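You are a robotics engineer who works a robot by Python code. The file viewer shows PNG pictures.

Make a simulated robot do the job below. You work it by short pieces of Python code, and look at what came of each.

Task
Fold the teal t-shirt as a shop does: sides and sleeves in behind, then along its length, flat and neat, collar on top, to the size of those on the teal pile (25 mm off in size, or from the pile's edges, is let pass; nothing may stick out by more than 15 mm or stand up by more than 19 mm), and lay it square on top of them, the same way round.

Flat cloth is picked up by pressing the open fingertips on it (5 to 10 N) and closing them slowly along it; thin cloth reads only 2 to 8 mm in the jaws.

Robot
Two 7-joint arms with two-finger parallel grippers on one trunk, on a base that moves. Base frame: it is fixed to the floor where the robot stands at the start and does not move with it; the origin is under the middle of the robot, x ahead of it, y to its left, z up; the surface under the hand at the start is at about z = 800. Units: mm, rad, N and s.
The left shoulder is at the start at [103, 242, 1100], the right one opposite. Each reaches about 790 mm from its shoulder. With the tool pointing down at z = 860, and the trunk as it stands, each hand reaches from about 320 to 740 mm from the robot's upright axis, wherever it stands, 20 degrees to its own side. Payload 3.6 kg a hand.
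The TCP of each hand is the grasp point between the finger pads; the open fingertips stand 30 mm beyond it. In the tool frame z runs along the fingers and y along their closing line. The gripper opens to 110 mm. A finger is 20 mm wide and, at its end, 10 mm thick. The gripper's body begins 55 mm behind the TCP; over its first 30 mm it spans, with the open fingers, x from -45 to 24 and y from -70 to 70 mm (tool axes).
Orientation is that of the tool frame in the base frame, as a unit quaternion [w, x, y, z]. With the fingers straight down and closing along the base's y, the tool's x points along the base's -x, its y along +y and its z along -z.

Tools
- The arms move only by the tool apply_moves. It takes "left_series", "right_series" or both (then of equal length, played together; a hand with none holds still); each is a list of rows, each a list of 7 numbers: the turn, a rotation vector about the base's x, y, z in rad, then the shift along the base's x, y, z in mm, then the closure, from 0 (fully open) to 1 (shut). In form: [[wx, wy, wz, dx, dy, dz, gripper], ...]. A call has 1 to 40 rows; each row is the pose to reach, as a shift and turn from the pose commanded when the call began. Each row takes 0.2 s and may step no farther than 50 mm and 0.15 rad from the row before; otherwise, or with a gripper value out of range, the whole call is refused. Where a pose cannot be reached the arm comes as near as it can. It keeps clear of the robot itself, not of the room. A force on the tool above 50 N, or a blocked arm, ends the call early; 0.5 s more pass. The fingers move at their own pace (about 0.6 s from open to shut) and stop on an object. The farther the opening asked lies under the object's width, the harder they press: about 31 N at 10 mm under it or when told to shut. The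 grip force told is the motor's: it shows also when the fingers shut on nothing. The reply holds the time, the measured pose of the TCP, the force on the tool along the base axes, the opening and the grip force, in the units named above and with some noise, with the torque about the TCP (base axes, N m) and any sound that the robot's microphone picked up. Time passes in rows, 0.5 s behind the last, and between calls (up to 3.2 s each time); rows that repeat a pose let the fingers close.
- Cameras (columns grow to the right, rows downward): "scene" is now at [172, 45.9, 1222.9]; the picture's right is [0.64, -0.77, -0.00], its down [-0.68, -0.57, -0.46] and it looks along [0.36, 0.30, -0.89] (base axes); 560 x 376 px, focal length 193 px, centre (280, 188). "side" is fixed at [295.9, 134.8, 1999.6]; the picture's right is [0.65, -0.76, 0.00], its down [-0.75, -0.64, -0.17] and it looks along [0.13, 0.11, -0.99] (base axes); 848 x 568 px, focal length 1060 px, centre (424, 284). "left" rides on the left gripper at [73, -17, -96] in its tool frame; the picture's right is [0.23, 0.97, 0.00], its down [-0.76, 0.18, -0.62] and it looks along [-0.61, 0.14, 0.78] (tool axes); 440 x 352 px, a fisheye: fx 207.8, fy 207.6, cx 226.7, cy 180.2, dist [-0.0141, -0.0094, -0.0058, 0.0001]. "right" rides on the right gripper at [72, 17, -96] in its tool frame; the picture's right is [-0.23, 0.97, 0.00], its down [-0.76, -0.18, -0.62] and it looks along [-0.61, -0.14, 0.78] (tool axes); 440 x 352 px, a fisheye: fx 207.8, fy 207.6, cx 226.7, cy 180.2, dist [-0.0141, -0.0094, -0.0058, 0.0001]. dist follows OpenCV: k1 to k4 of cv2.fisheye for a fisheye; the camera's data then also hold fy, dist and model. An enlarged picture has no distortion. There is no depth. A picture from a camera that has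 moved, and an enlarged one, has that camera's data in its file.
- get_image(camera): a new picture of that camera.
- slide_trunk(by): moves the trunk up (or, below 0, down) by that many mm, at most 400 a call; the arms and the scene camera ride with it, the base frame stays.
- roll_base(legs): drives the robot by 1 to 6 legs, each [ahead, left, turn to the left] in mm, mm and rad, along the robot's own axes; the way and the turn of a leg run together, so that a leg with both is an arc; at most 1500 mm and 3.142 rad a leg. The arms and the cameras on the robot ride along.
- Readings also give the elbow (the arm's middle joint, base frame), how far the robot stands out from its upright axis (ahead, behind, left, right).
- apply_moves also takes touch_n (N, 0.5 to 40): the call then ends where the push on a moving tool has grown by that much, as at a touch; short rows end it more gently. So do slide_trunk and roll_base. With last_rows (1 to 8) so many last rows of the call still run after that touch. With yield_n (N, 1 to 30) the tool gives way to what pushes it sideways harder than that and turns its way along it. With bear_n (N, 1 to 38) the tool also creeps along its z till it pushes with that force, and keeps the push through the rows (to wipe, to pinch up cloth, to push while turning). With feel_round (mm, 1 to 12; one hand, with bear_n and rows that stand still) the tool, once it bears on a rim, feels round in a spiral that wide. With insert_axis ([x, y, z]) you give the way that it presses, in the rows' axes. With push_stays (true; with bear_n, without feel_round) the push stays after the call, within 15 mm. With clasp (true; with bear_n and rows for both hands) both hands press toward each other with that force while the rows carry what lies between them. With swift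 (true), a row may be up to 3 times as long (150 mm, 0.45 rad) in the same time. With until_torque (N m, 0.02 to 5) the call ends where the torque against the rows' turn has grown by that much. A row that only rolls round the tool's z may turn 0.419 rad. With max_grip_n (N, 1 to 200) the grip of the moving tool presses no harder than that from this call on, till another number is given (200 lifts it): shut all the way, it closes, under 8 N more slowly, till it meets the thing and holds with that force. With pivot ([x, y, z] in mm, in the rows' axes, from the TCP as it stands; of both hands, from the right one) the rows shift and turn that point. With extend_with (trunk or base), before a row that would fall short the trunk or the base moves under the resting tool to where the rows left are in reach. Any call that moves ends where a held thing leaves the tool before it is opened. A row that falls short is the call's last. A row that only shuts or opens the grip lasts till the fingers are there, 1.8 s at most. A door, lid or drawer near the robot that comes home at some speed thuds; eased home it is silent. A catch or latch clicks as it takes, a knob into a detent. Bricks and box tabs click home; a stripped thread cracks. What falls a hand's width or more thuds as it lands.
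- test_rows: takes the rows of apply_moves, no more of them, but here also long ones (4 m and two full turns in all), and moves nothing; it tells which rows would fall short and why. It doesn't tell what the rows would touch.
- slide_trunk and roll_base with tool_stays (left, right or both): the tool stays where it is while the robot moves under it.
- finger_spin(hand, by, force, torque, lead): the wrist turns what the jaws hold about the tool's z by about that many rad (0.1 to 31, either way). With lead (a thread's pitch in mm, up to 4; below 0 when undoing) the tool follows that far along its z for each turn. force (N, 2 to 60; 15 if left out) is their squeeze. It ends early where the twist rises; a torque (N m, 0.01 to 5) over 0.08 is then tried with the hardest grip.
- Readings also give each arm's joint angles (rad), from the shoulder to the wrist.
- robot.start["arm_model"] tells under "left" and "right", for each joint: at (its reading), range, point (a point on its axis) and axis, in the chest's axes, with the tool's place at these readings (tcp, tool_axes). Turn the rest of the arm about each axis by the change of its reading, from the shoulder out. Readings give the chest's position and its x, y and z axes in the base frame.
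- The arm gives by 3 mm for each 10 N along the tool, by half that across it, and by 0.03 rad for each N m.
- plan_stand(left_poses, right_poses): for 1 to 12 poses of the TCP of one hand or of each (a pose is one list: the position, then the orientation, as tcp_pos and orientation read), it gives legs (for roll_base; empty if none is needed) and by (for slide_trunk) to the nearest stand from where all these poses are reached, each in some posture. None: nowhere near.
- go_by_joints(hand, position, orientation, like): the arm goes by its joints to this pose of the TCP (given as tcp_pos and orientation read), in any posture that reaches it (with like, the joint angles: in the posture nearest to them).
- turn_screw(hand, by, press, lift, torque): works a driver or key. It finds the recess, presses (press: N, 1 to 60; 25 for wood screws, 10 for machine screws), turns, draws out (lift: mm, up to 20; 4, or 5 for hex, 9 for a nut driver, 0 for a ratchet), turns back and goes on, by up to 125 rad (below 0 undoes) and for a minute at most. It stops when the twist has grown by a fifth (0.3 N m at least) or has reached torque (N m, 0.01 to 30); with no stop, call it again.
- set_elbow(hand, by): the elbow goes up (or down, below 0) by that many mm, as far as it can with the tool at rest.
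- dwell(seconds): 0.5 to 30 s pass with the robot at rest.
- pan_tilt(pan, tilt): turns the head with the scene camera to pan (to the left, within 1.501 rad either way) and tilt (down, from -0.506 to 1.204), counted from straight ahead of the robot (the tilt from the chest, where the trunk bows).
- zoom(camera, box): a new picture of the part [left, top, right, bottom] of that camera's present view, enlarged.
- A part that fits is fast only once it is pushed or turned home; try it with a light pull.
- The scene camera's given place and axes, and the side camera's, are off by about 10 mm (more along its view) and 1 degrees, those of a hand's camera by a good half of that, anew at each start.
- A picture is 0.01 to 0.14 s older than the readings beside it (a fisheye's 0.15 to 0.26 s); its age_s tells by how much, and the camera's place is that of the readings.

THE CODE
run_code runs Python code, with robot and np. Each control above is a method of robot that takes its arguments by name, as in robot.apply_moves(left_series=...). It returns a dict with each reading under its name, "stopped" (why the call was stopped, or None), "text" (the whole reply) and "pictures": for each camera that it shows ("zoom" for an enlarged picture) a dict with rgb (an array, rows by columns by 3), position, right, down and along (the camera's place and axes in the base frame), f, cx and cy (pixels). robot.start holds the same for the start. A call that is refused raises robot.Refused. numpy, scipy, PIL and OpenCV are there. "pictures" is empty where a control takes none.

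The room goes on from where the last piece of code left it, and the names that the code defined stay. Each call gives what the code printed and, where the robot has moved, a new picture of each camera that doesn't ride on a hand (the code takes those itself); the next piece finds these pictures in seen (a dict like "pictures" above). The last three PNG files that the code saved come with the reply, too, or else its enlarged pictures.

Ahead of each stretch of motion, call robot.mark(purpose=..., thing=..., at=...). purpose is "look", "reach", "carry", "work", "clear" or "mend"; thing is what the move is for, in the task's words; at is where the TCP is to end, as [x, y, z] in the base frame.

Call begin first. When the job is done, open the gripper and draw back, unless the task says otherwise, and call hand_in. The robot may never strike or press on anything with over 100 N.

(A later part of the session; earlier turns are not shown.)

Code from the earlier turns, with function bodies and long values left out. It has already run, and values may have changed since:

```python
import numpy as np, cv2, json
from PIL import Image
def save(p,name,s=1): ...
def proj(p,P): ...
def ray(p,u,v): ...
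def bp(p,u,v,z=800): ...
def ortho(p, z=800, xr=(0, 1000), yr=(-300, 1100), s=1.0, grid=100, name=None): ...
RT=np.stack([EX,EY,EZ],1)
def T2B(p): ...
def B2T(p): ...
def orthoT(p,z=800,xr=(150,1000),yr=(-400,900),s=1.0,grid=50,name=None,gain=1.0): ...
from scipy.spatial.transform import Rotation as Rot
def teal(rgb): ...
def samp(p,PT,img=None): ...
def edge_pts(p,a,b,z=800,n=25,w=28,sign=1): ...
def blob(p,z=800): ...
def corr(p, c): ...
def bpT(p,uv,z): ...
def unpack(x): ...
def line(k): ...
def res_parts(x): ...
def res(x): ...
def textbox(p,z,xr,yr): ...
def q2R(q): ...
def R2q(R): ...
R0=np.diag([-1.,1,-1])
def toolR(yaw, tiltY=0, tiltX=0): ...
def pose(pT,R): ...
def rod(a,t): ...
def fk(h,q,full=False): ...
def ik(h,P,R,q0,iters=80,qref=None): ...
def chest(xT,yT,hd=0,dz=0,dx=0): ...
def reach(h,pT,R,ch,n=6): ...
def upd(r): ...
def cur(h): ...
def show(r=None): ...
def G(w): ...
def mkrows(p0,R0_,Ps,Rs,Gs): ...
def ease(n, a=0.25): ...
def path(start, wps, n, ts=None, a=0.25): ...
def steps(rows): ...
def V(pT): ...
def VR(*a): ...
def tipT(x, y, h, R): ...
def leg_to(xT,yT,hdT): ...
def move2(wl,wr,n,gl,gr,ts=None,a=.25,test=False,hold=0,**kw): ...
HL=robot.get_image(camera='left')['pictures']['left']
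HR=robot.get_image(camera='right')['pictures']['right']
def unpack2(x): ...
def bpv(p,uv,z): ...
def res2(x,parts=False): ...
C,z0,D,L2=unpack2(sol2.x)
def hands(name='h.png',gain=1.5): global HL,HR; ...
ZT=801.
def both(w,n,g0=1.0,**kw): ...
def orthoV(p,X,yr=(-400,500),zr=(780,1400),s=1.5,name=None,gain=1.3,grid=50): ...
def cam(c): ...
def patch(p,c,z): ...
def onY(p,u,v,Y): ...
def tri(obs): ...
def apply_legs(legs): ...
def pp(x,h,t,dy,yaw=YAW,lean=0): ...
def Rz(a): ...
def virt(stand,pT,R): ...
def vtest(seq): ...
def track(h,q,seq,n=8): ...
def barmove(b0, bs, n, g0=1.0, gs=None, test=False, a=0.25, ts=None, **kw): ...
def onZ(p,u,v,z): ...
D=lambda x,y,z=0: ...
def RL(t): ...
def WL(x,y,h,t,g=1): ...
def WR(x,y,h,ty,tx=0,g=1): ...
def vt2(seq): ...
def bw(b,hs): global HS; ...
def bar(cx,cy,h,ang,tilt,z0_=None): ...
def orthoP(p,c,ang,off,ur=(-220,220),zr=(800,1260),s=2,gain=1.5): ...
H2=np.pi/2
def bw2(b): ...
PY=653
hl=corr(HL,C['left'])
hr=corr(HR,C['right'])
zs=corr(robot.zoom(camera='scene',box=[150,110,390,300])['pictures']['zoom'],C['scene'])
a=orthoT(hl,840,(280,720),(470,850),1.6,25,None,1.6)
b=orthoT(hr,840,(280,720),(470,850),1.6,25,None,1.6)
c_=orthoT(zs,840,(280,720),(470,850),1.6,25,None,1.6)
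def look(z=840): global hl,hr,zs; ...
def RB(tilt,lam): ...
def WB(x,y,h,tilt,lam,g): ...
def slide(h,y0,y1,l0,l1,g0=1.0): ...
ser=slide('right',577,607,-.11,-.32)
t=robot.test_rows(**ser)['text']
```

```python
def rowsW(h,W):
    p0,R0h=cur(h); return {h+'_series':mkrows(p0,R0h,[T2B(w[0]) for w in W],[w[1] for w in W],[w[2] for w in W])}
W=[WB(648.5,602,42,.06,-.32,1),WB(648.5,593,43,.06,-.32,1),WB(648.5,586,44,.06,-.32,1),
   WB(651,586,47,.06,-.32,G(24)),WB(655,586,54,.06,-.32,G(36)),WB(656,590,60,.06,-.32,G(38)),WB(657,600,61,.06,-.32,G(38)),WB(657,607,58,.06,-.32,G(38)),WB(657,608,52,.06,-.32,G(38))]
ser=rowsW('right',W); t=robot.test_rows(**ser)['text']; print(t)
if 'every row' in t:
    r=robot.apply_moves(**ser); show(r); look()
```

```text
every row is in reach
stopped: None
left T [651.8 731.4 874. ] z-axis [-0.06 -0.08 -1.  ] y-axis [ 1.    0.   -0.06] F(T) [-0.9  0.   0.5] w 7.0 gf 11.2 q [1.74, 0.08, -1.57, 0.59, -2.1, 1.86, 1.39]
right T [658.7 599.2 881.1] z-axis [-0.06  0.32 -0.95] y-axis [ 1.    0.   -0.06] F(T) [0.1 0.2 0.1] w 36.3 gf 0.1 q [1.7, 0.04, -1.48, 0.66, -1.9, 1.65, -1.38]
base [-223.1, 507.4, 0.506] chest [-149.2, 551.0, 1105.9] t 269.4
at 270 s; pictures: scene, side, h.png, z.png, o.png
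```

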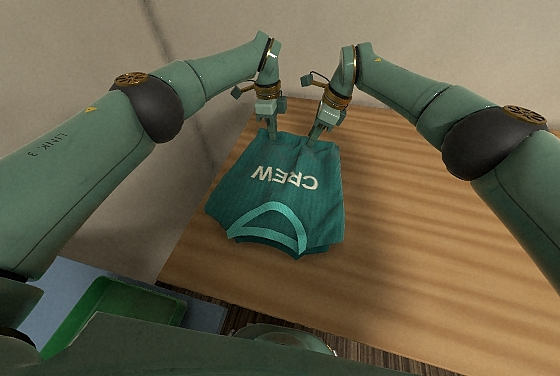

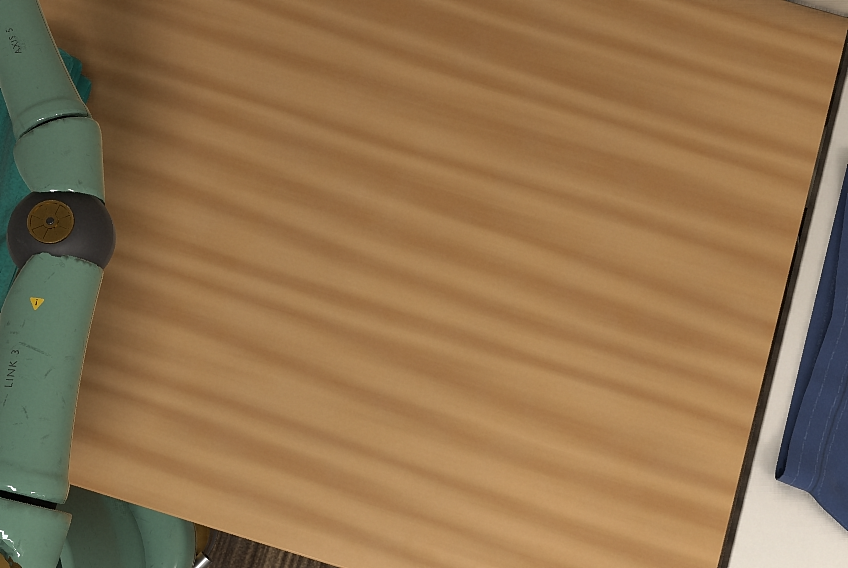

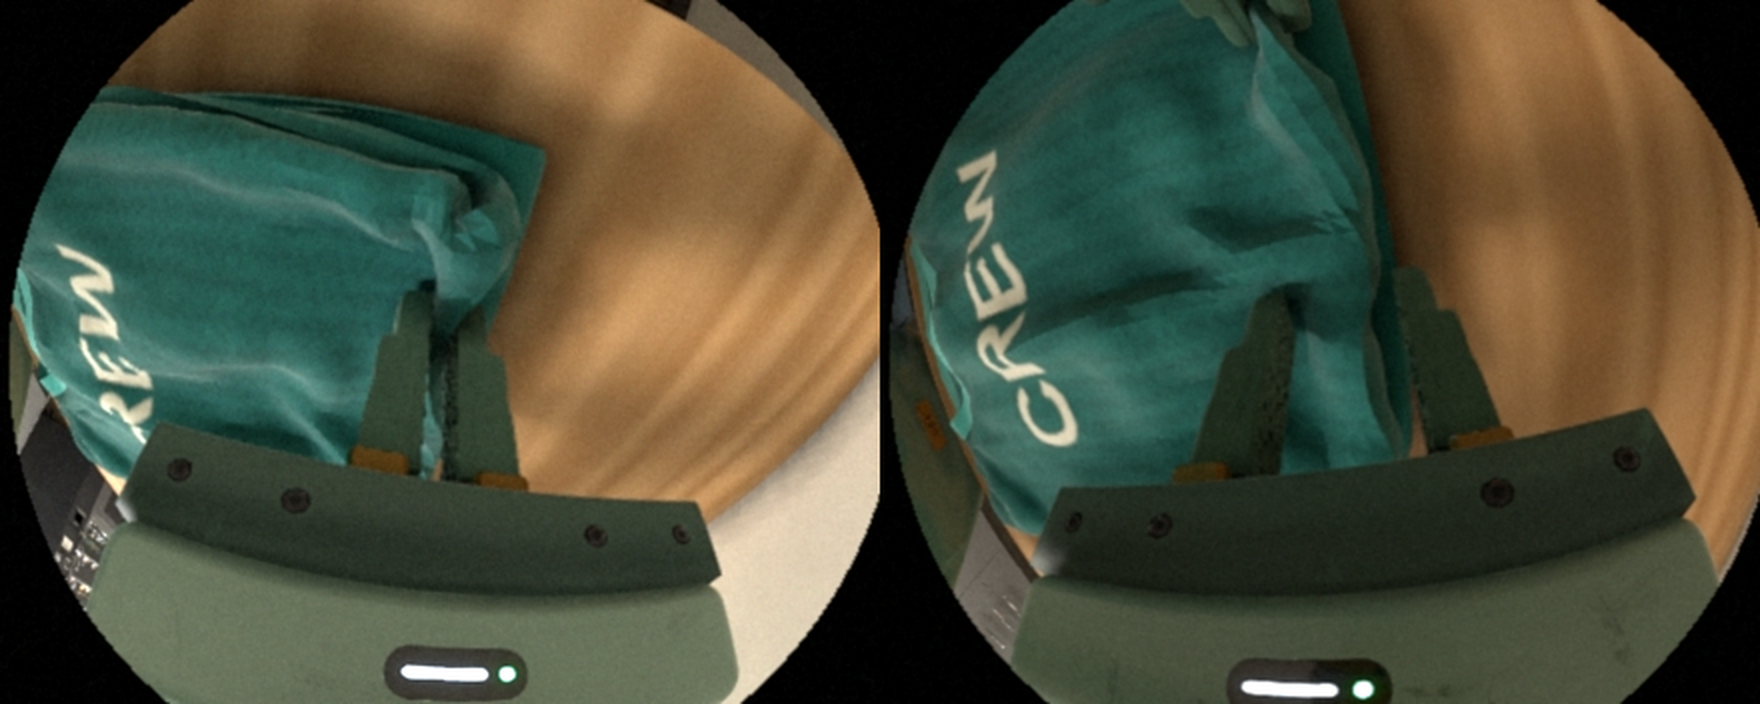

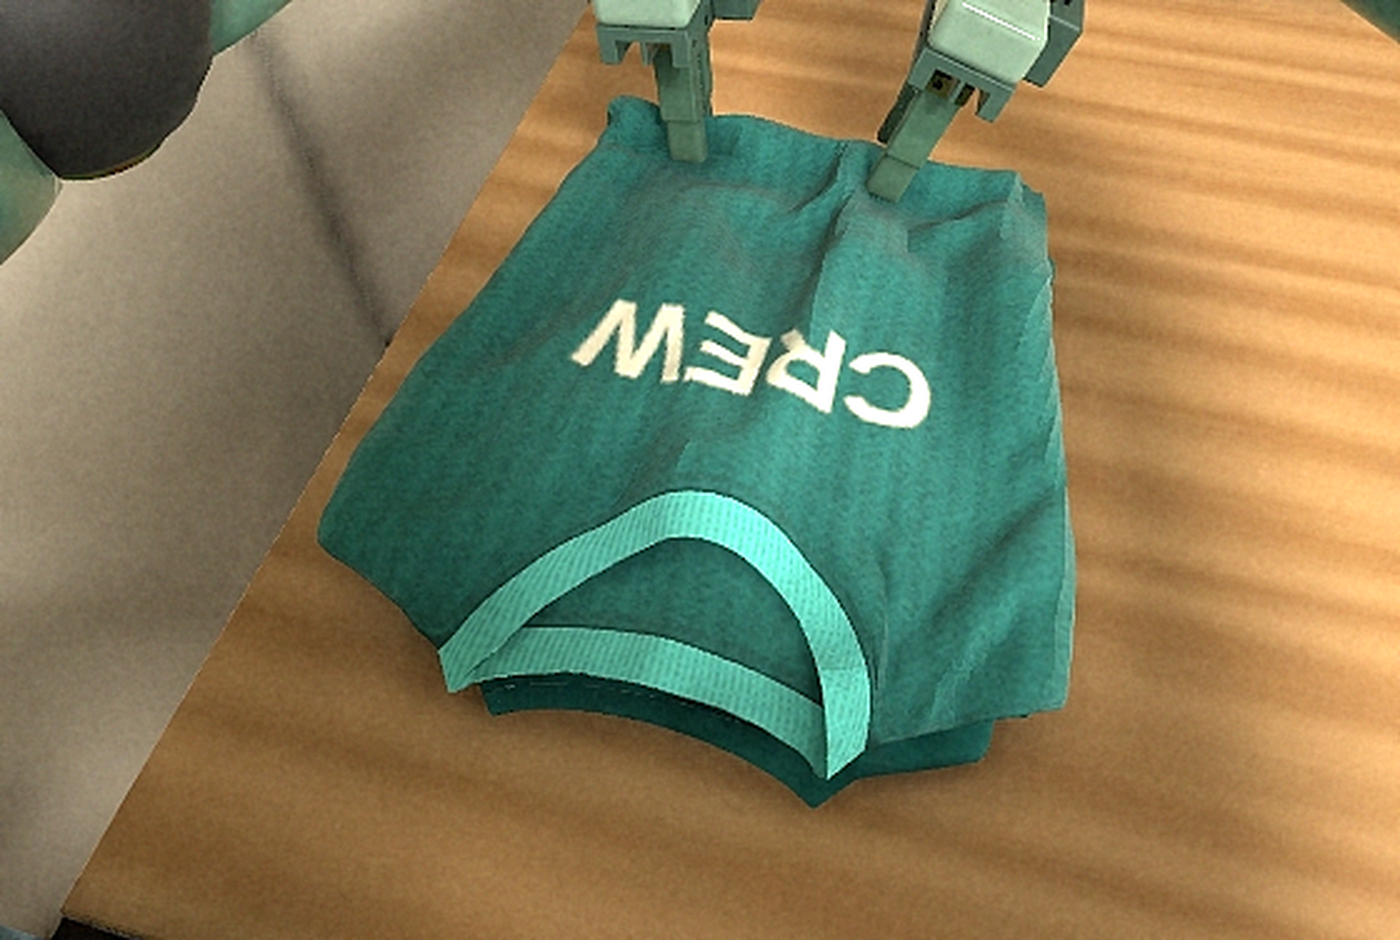

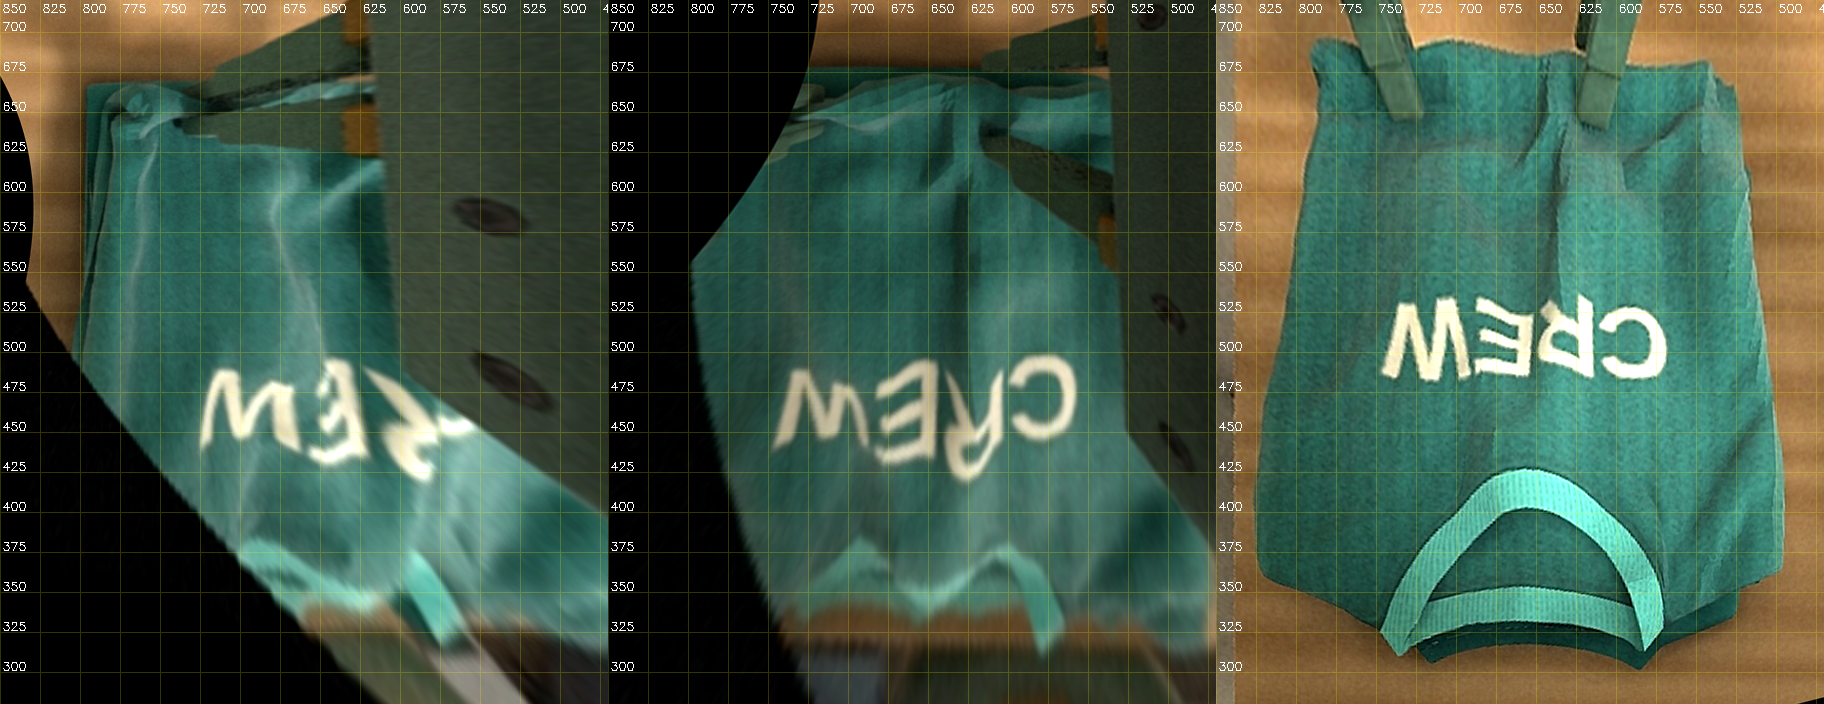

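```python
W=[WB(657,608,45,.06,-.32,G(38)),WB(657,608,39,.06,-.32,G(38)),WB(657,608,37,.06,-.32,G(38)),WB(655,608,37,.06,-.32,G(31)),WB(653,608,37,.06,-.32,G(24)),WB(651,608,37,.06,-.32,G(17)),WB(649.5,608,37,.06,-.32,G(10)),WB(649,608,37,.06,-.32,1),WB(649,608,37,.06,-.32,1)]
r=robot.apply_moves(**rowsW('right',W)); show(r); look()
```

```text
stopped: None
left T [651.8 731.4 874.1] z-axis [-0.06 -0.08 -1.  ] y-axis [ 1.    0.   -0.06] F(T) [-0.6  0.1  0.7] w 7.0 gf 11.0 q [1.74, 0.08, -1.57, 0.59, -2.1, 1.86, 1.39]
right T [650.2 598.4 867.1] z-axis [-0.05  0.31 -0.95] y-axis [ 1.   -0.01 -0.06] F(T) [0.1 0.1 1. ] w 8.2 gf 5.9 q [1.68, 0.08, -1.49, 0.76, -1.92, 1.61, -1.3]
base [-223.1, 507.4, 0.506] chest [-149.3, 550.9, 1105.9] t 280.4
at 280 s; pictures: scene, side, h.png, z.png, o.png
```

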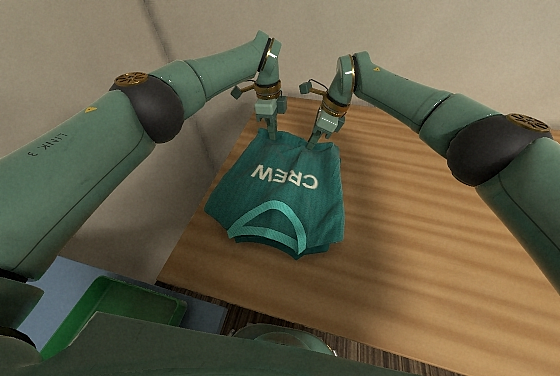

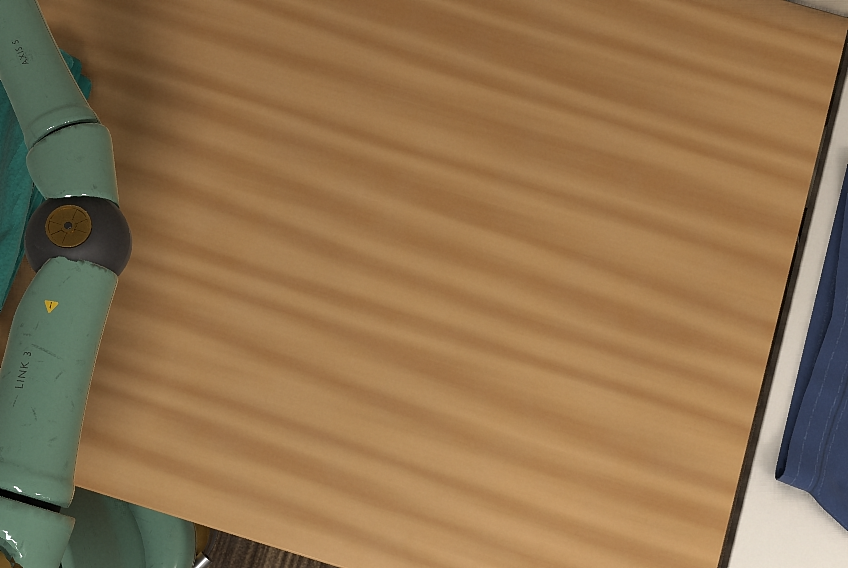

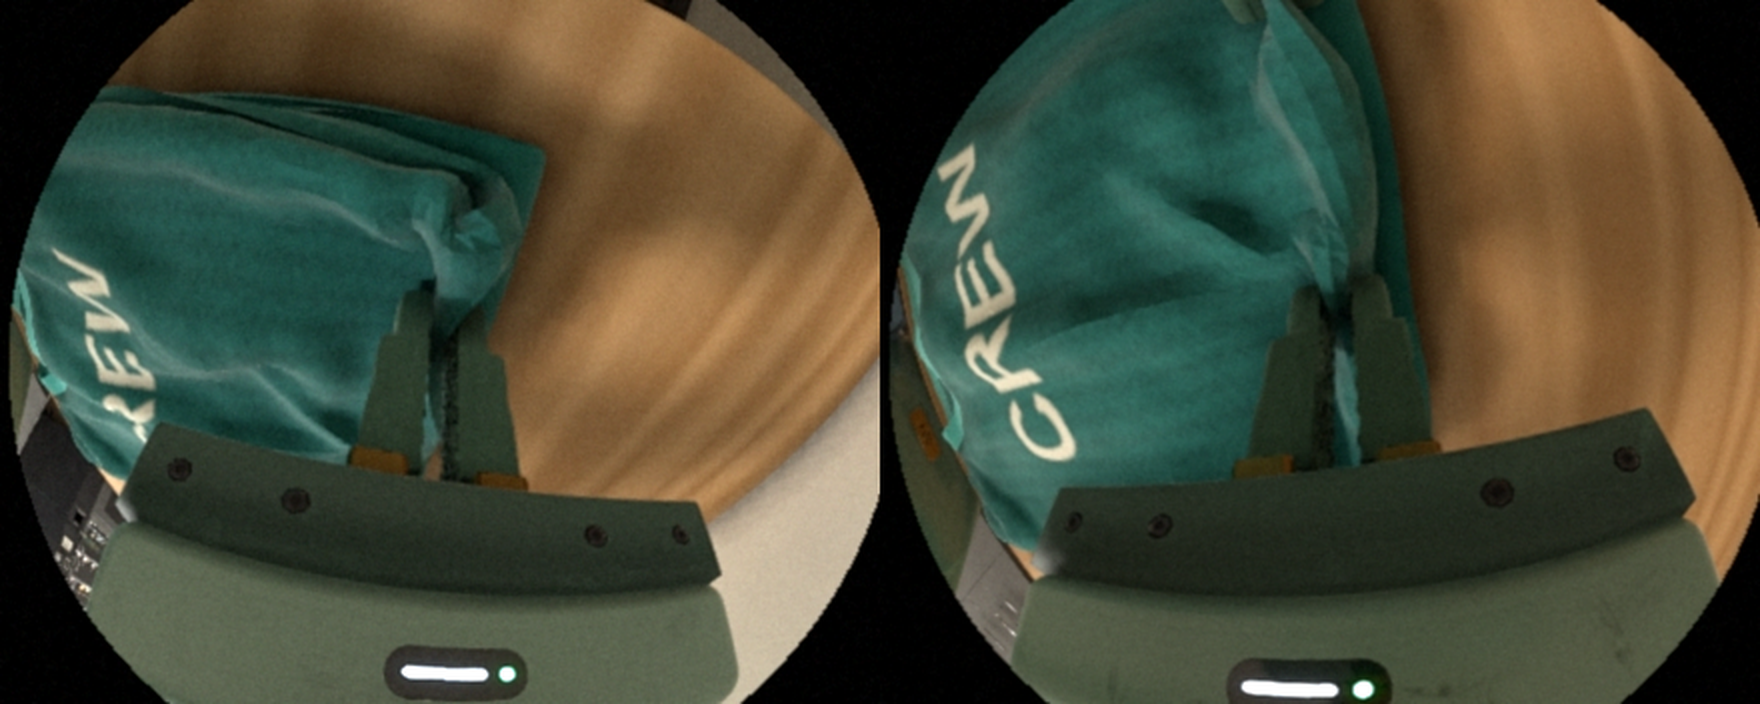

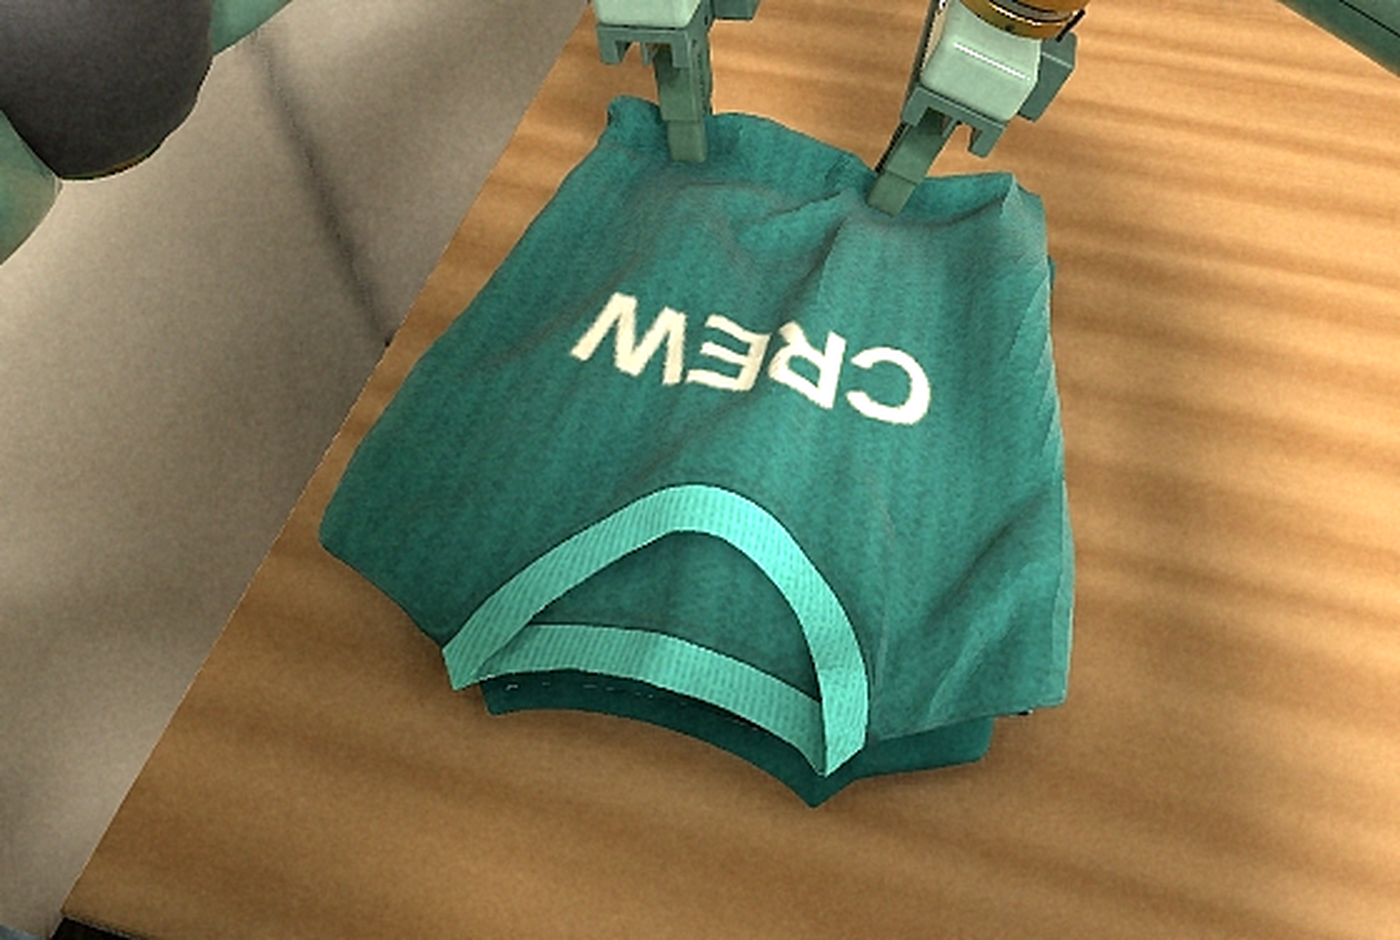

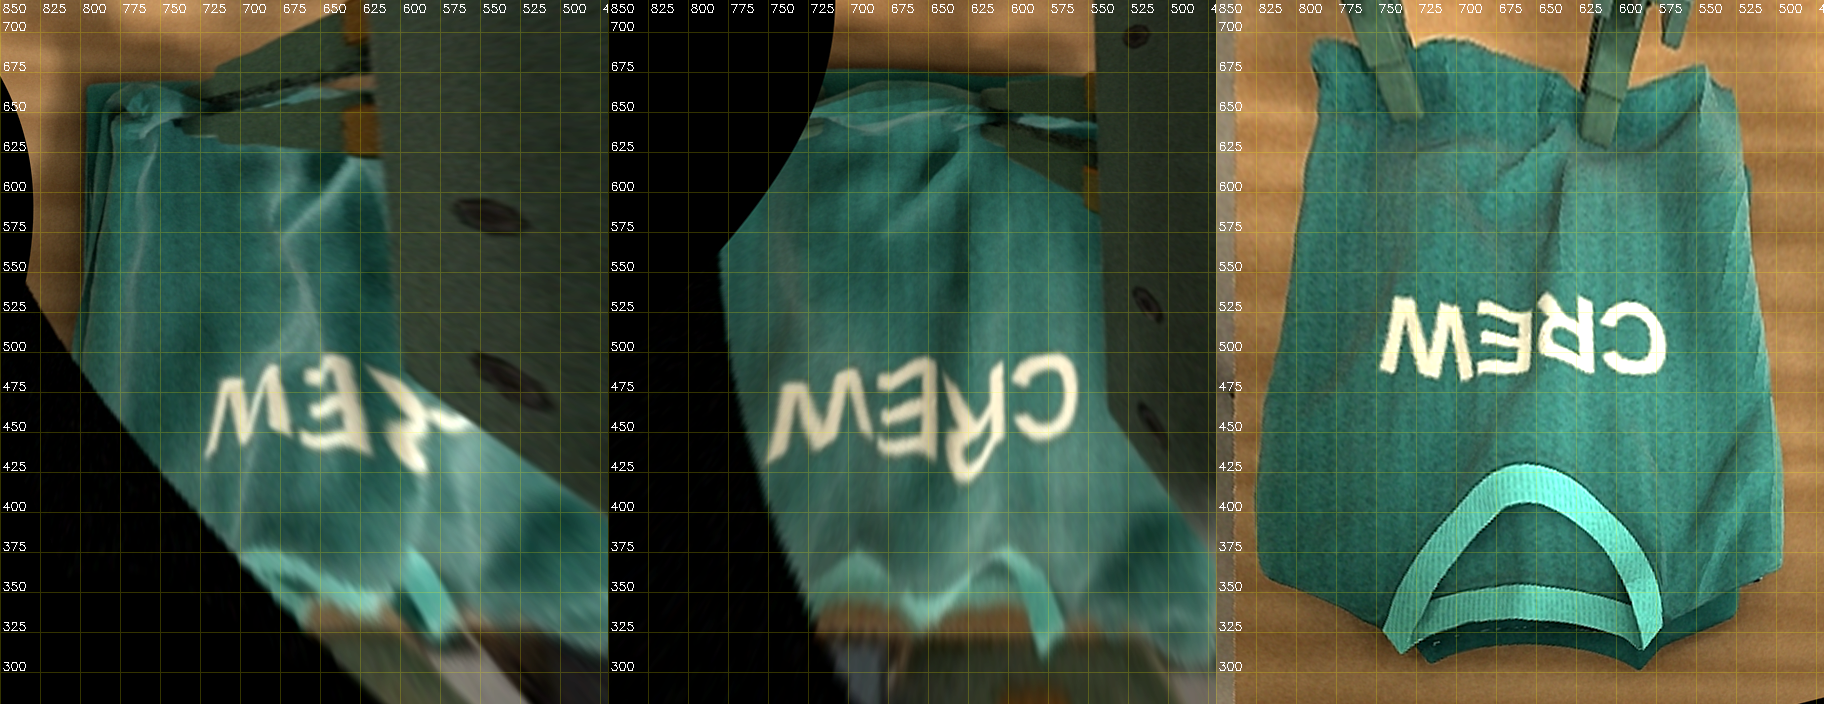

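```python
W=[WB(651,729,47,.06,.08,G(24)),WB(655,729,54,.06,.10,G(36)),WB(656,727,61,.06,.17,G(38)),WB(657,720,63,.06,.23,G(38)),WB(657,712,61,.06,.27,G(38)),WB(657,708,54,.06,.28,G(38)),WB(657,708,49,.06,.28,G(38))]
ser=rowsW('left',W); t=robot.test_rows(**ser)['text']; print(t)
if 'every row' in t:
    r=robot.apply_moves(**ser); show(r); look()
```

```text
every row is in reach
stopped: None
left T [659.1 716.4 878.4] z-axis [-0.06 -0.28 -0.96] y-axis [ 1.   -0.   -0.06] F(T) [0.1 0.1 0.1] w 39.0 gf 0.1 q [1.71, 0.05, -1.47, 0.46, -1.99, 1.83, 1.28]
right T [650.2 598.4 867. ] z-axis [-0.05  0.31 -0.95] y-axis [ 1.   -0.01 -0.06] F(T) [0.  0.1 1.1] w 8.2 gf 5.8 q [1.68, 0.08, -1.49, 0.76, -1.92, 1.61, -1.3]
base [-223.1, 507.4, 0.506] chest [-149.1, 550.9, 1105.9] t 282.2
at 283 s; pictures: scene, side, h.png, z.png, o.png
```

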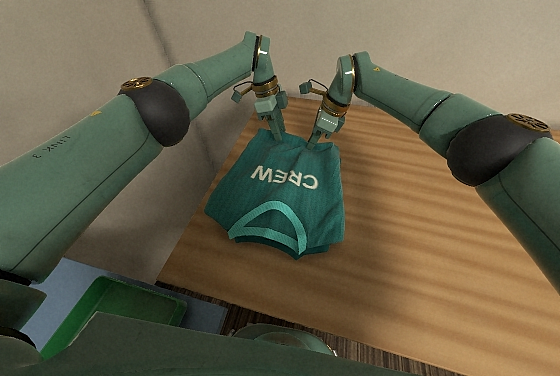

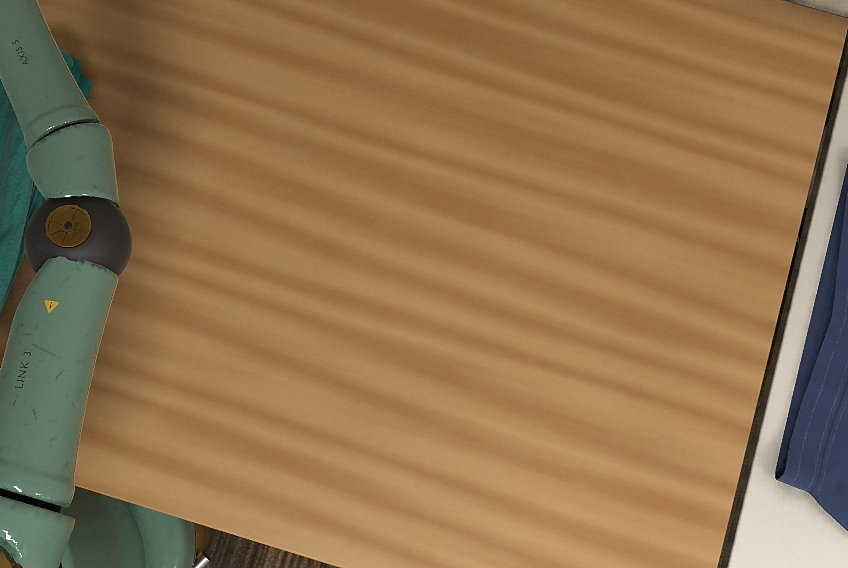

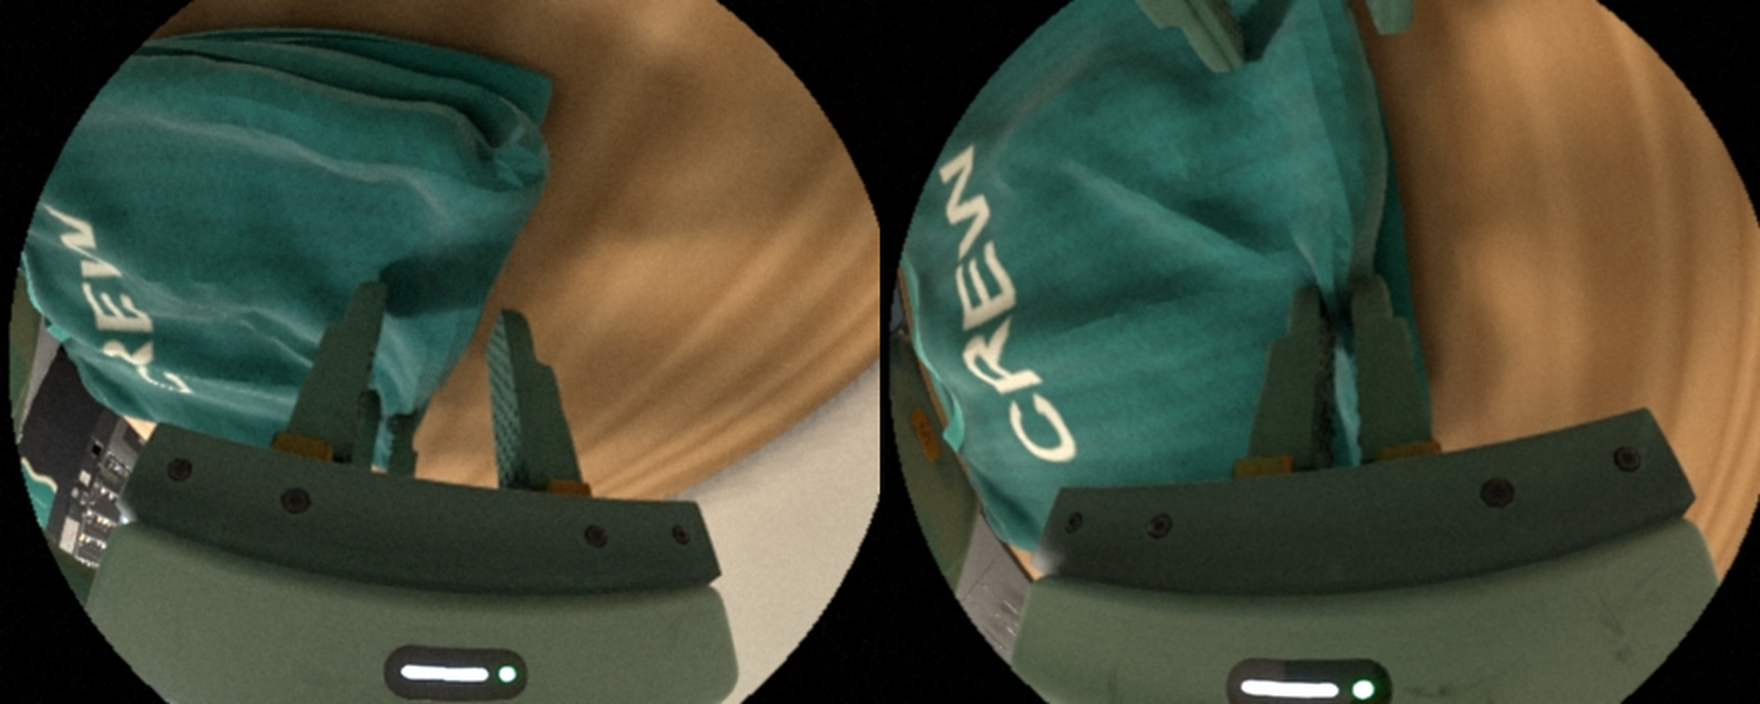

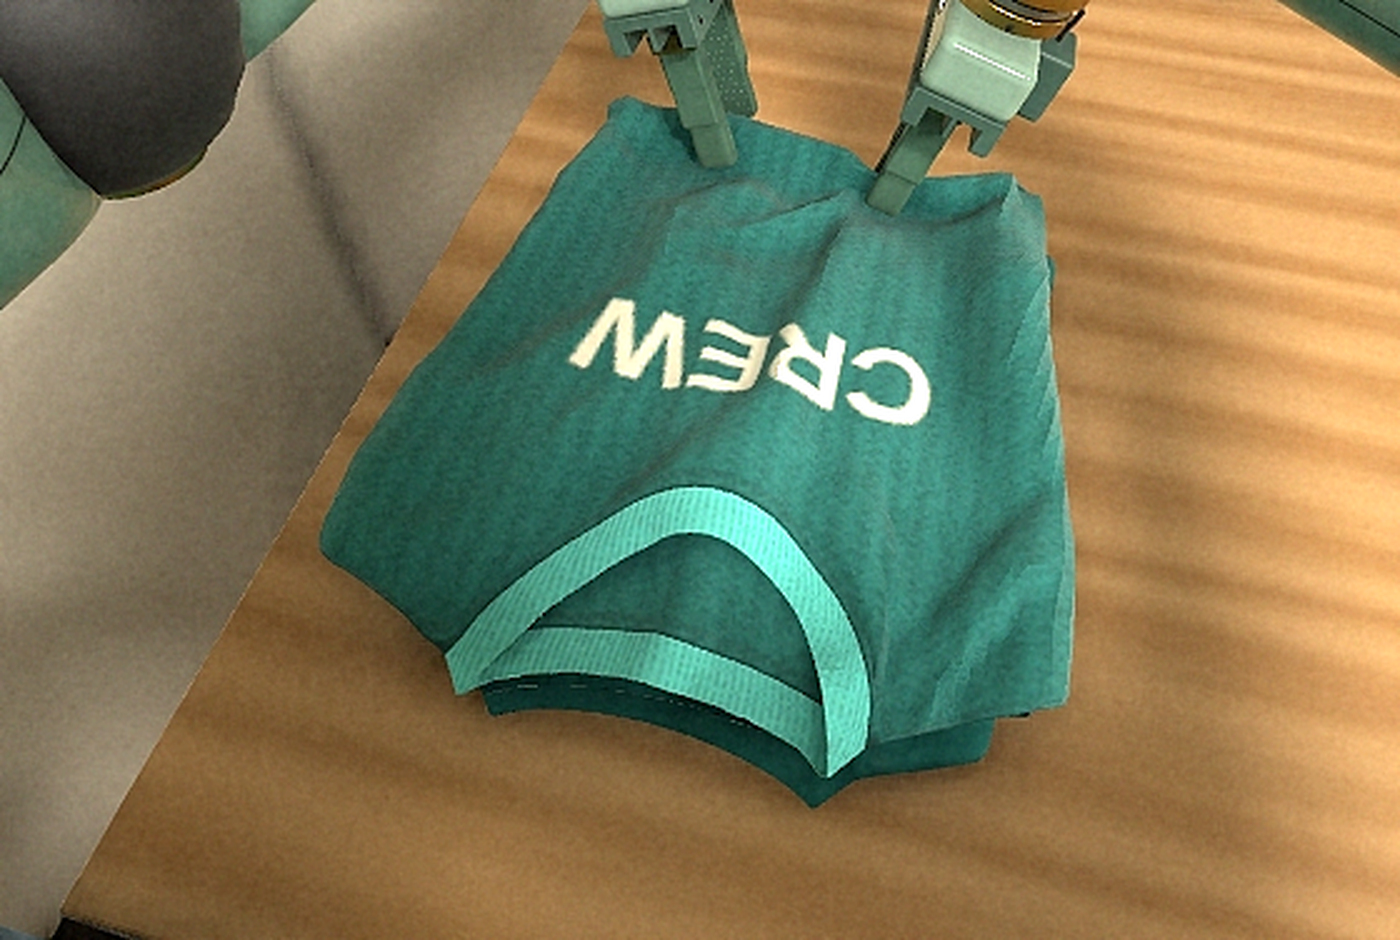

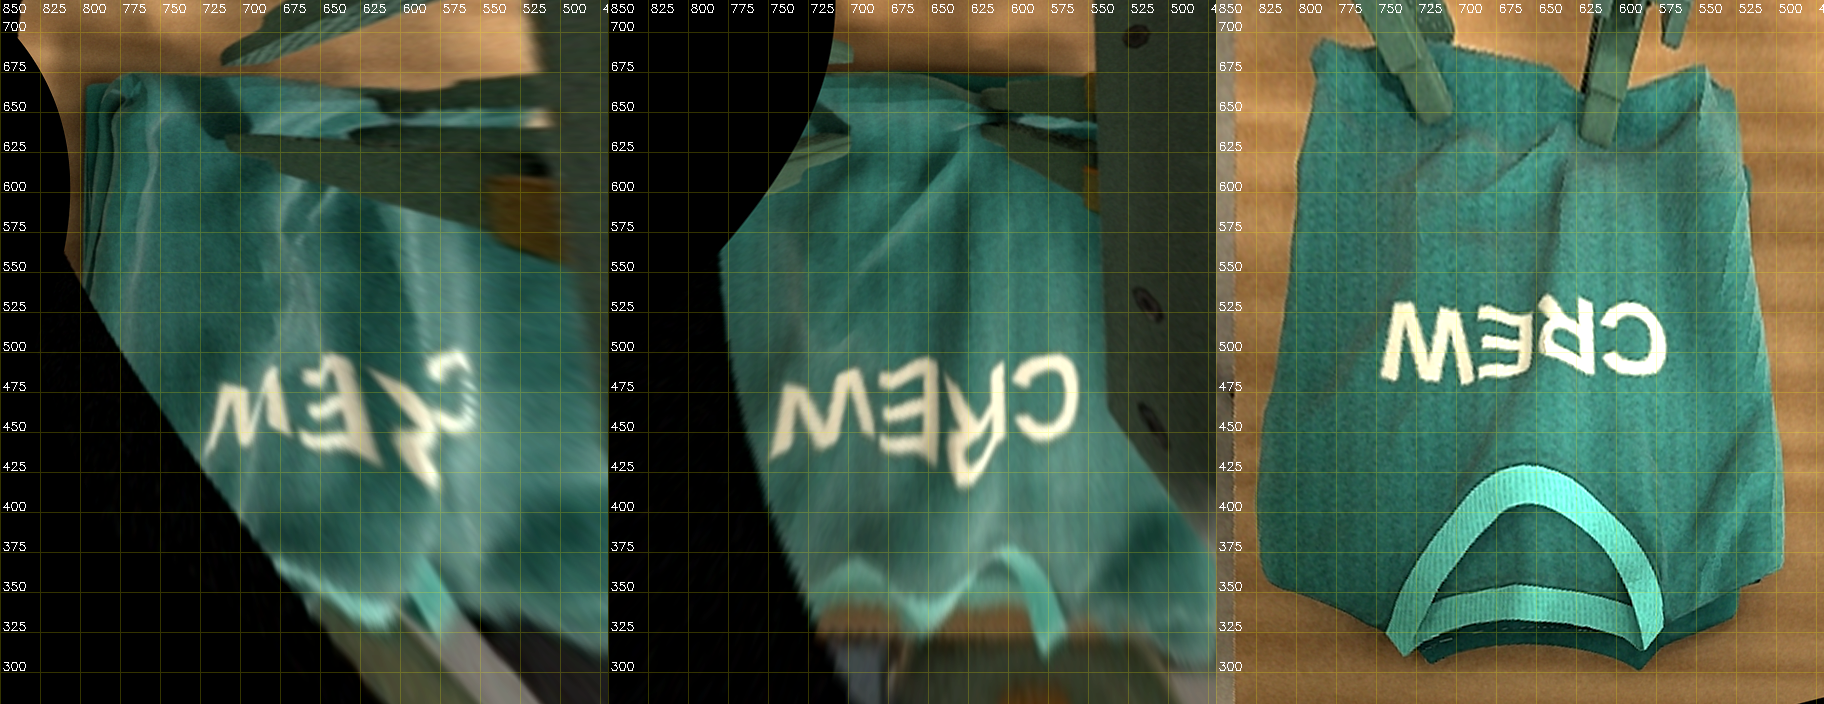

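```python
W=[WB(657,708,42,.06,.28,G(38)),WB(657,708,36,.06,.28,G(38)),WB(657,708,33,.06,.28,G(38)),WB(655,708,33,.06,.28,G(31)),WB(653,708,33,.06,.28,G(24)),WB(651,708,33,.06,.28,G(17)),WB(649.5,708,33,.06,.28,G(10)),WB(649,708,33,.06,.28,1),WB(649,708,33,.06,.28,1)]
ser=rowsW('left',W); ser['right_series']=[[0,0,0,0,0,0,1.0]]*len(W)
r=robot.apply_moves(**ser,max_grip_n=25); show(r); look()
```

```text
stopped: None
left T [650.9 716.  863.2] z-axis [-0.06 -0.28 -0.96] y-axis [ 1.    0.   -0.06] F(T) [ 0.3 -0.3  1.2] w 5.5 gf 25.3 q [1.67, 0.13, -1.46, 0.62, -1.99, 1.78, 1.4]
right T [650.4 598.4 867.2] z-axis [-0.05  0.31 -0.95] y-axis [ 1.   -0.01 -0.06] F(T) [0.  0.  1.1] w 5.9 gf 28.7 q [1.68, 0.08, -1.49, 0.75, -1.92, 1.61, -1.31]
base [-223.1, 507.4, 0.506] chest [-149.3, 550.9, 1105.9] t 288.7
at 290 s; pictures: scene, side, h.png, z.png, o.png
```

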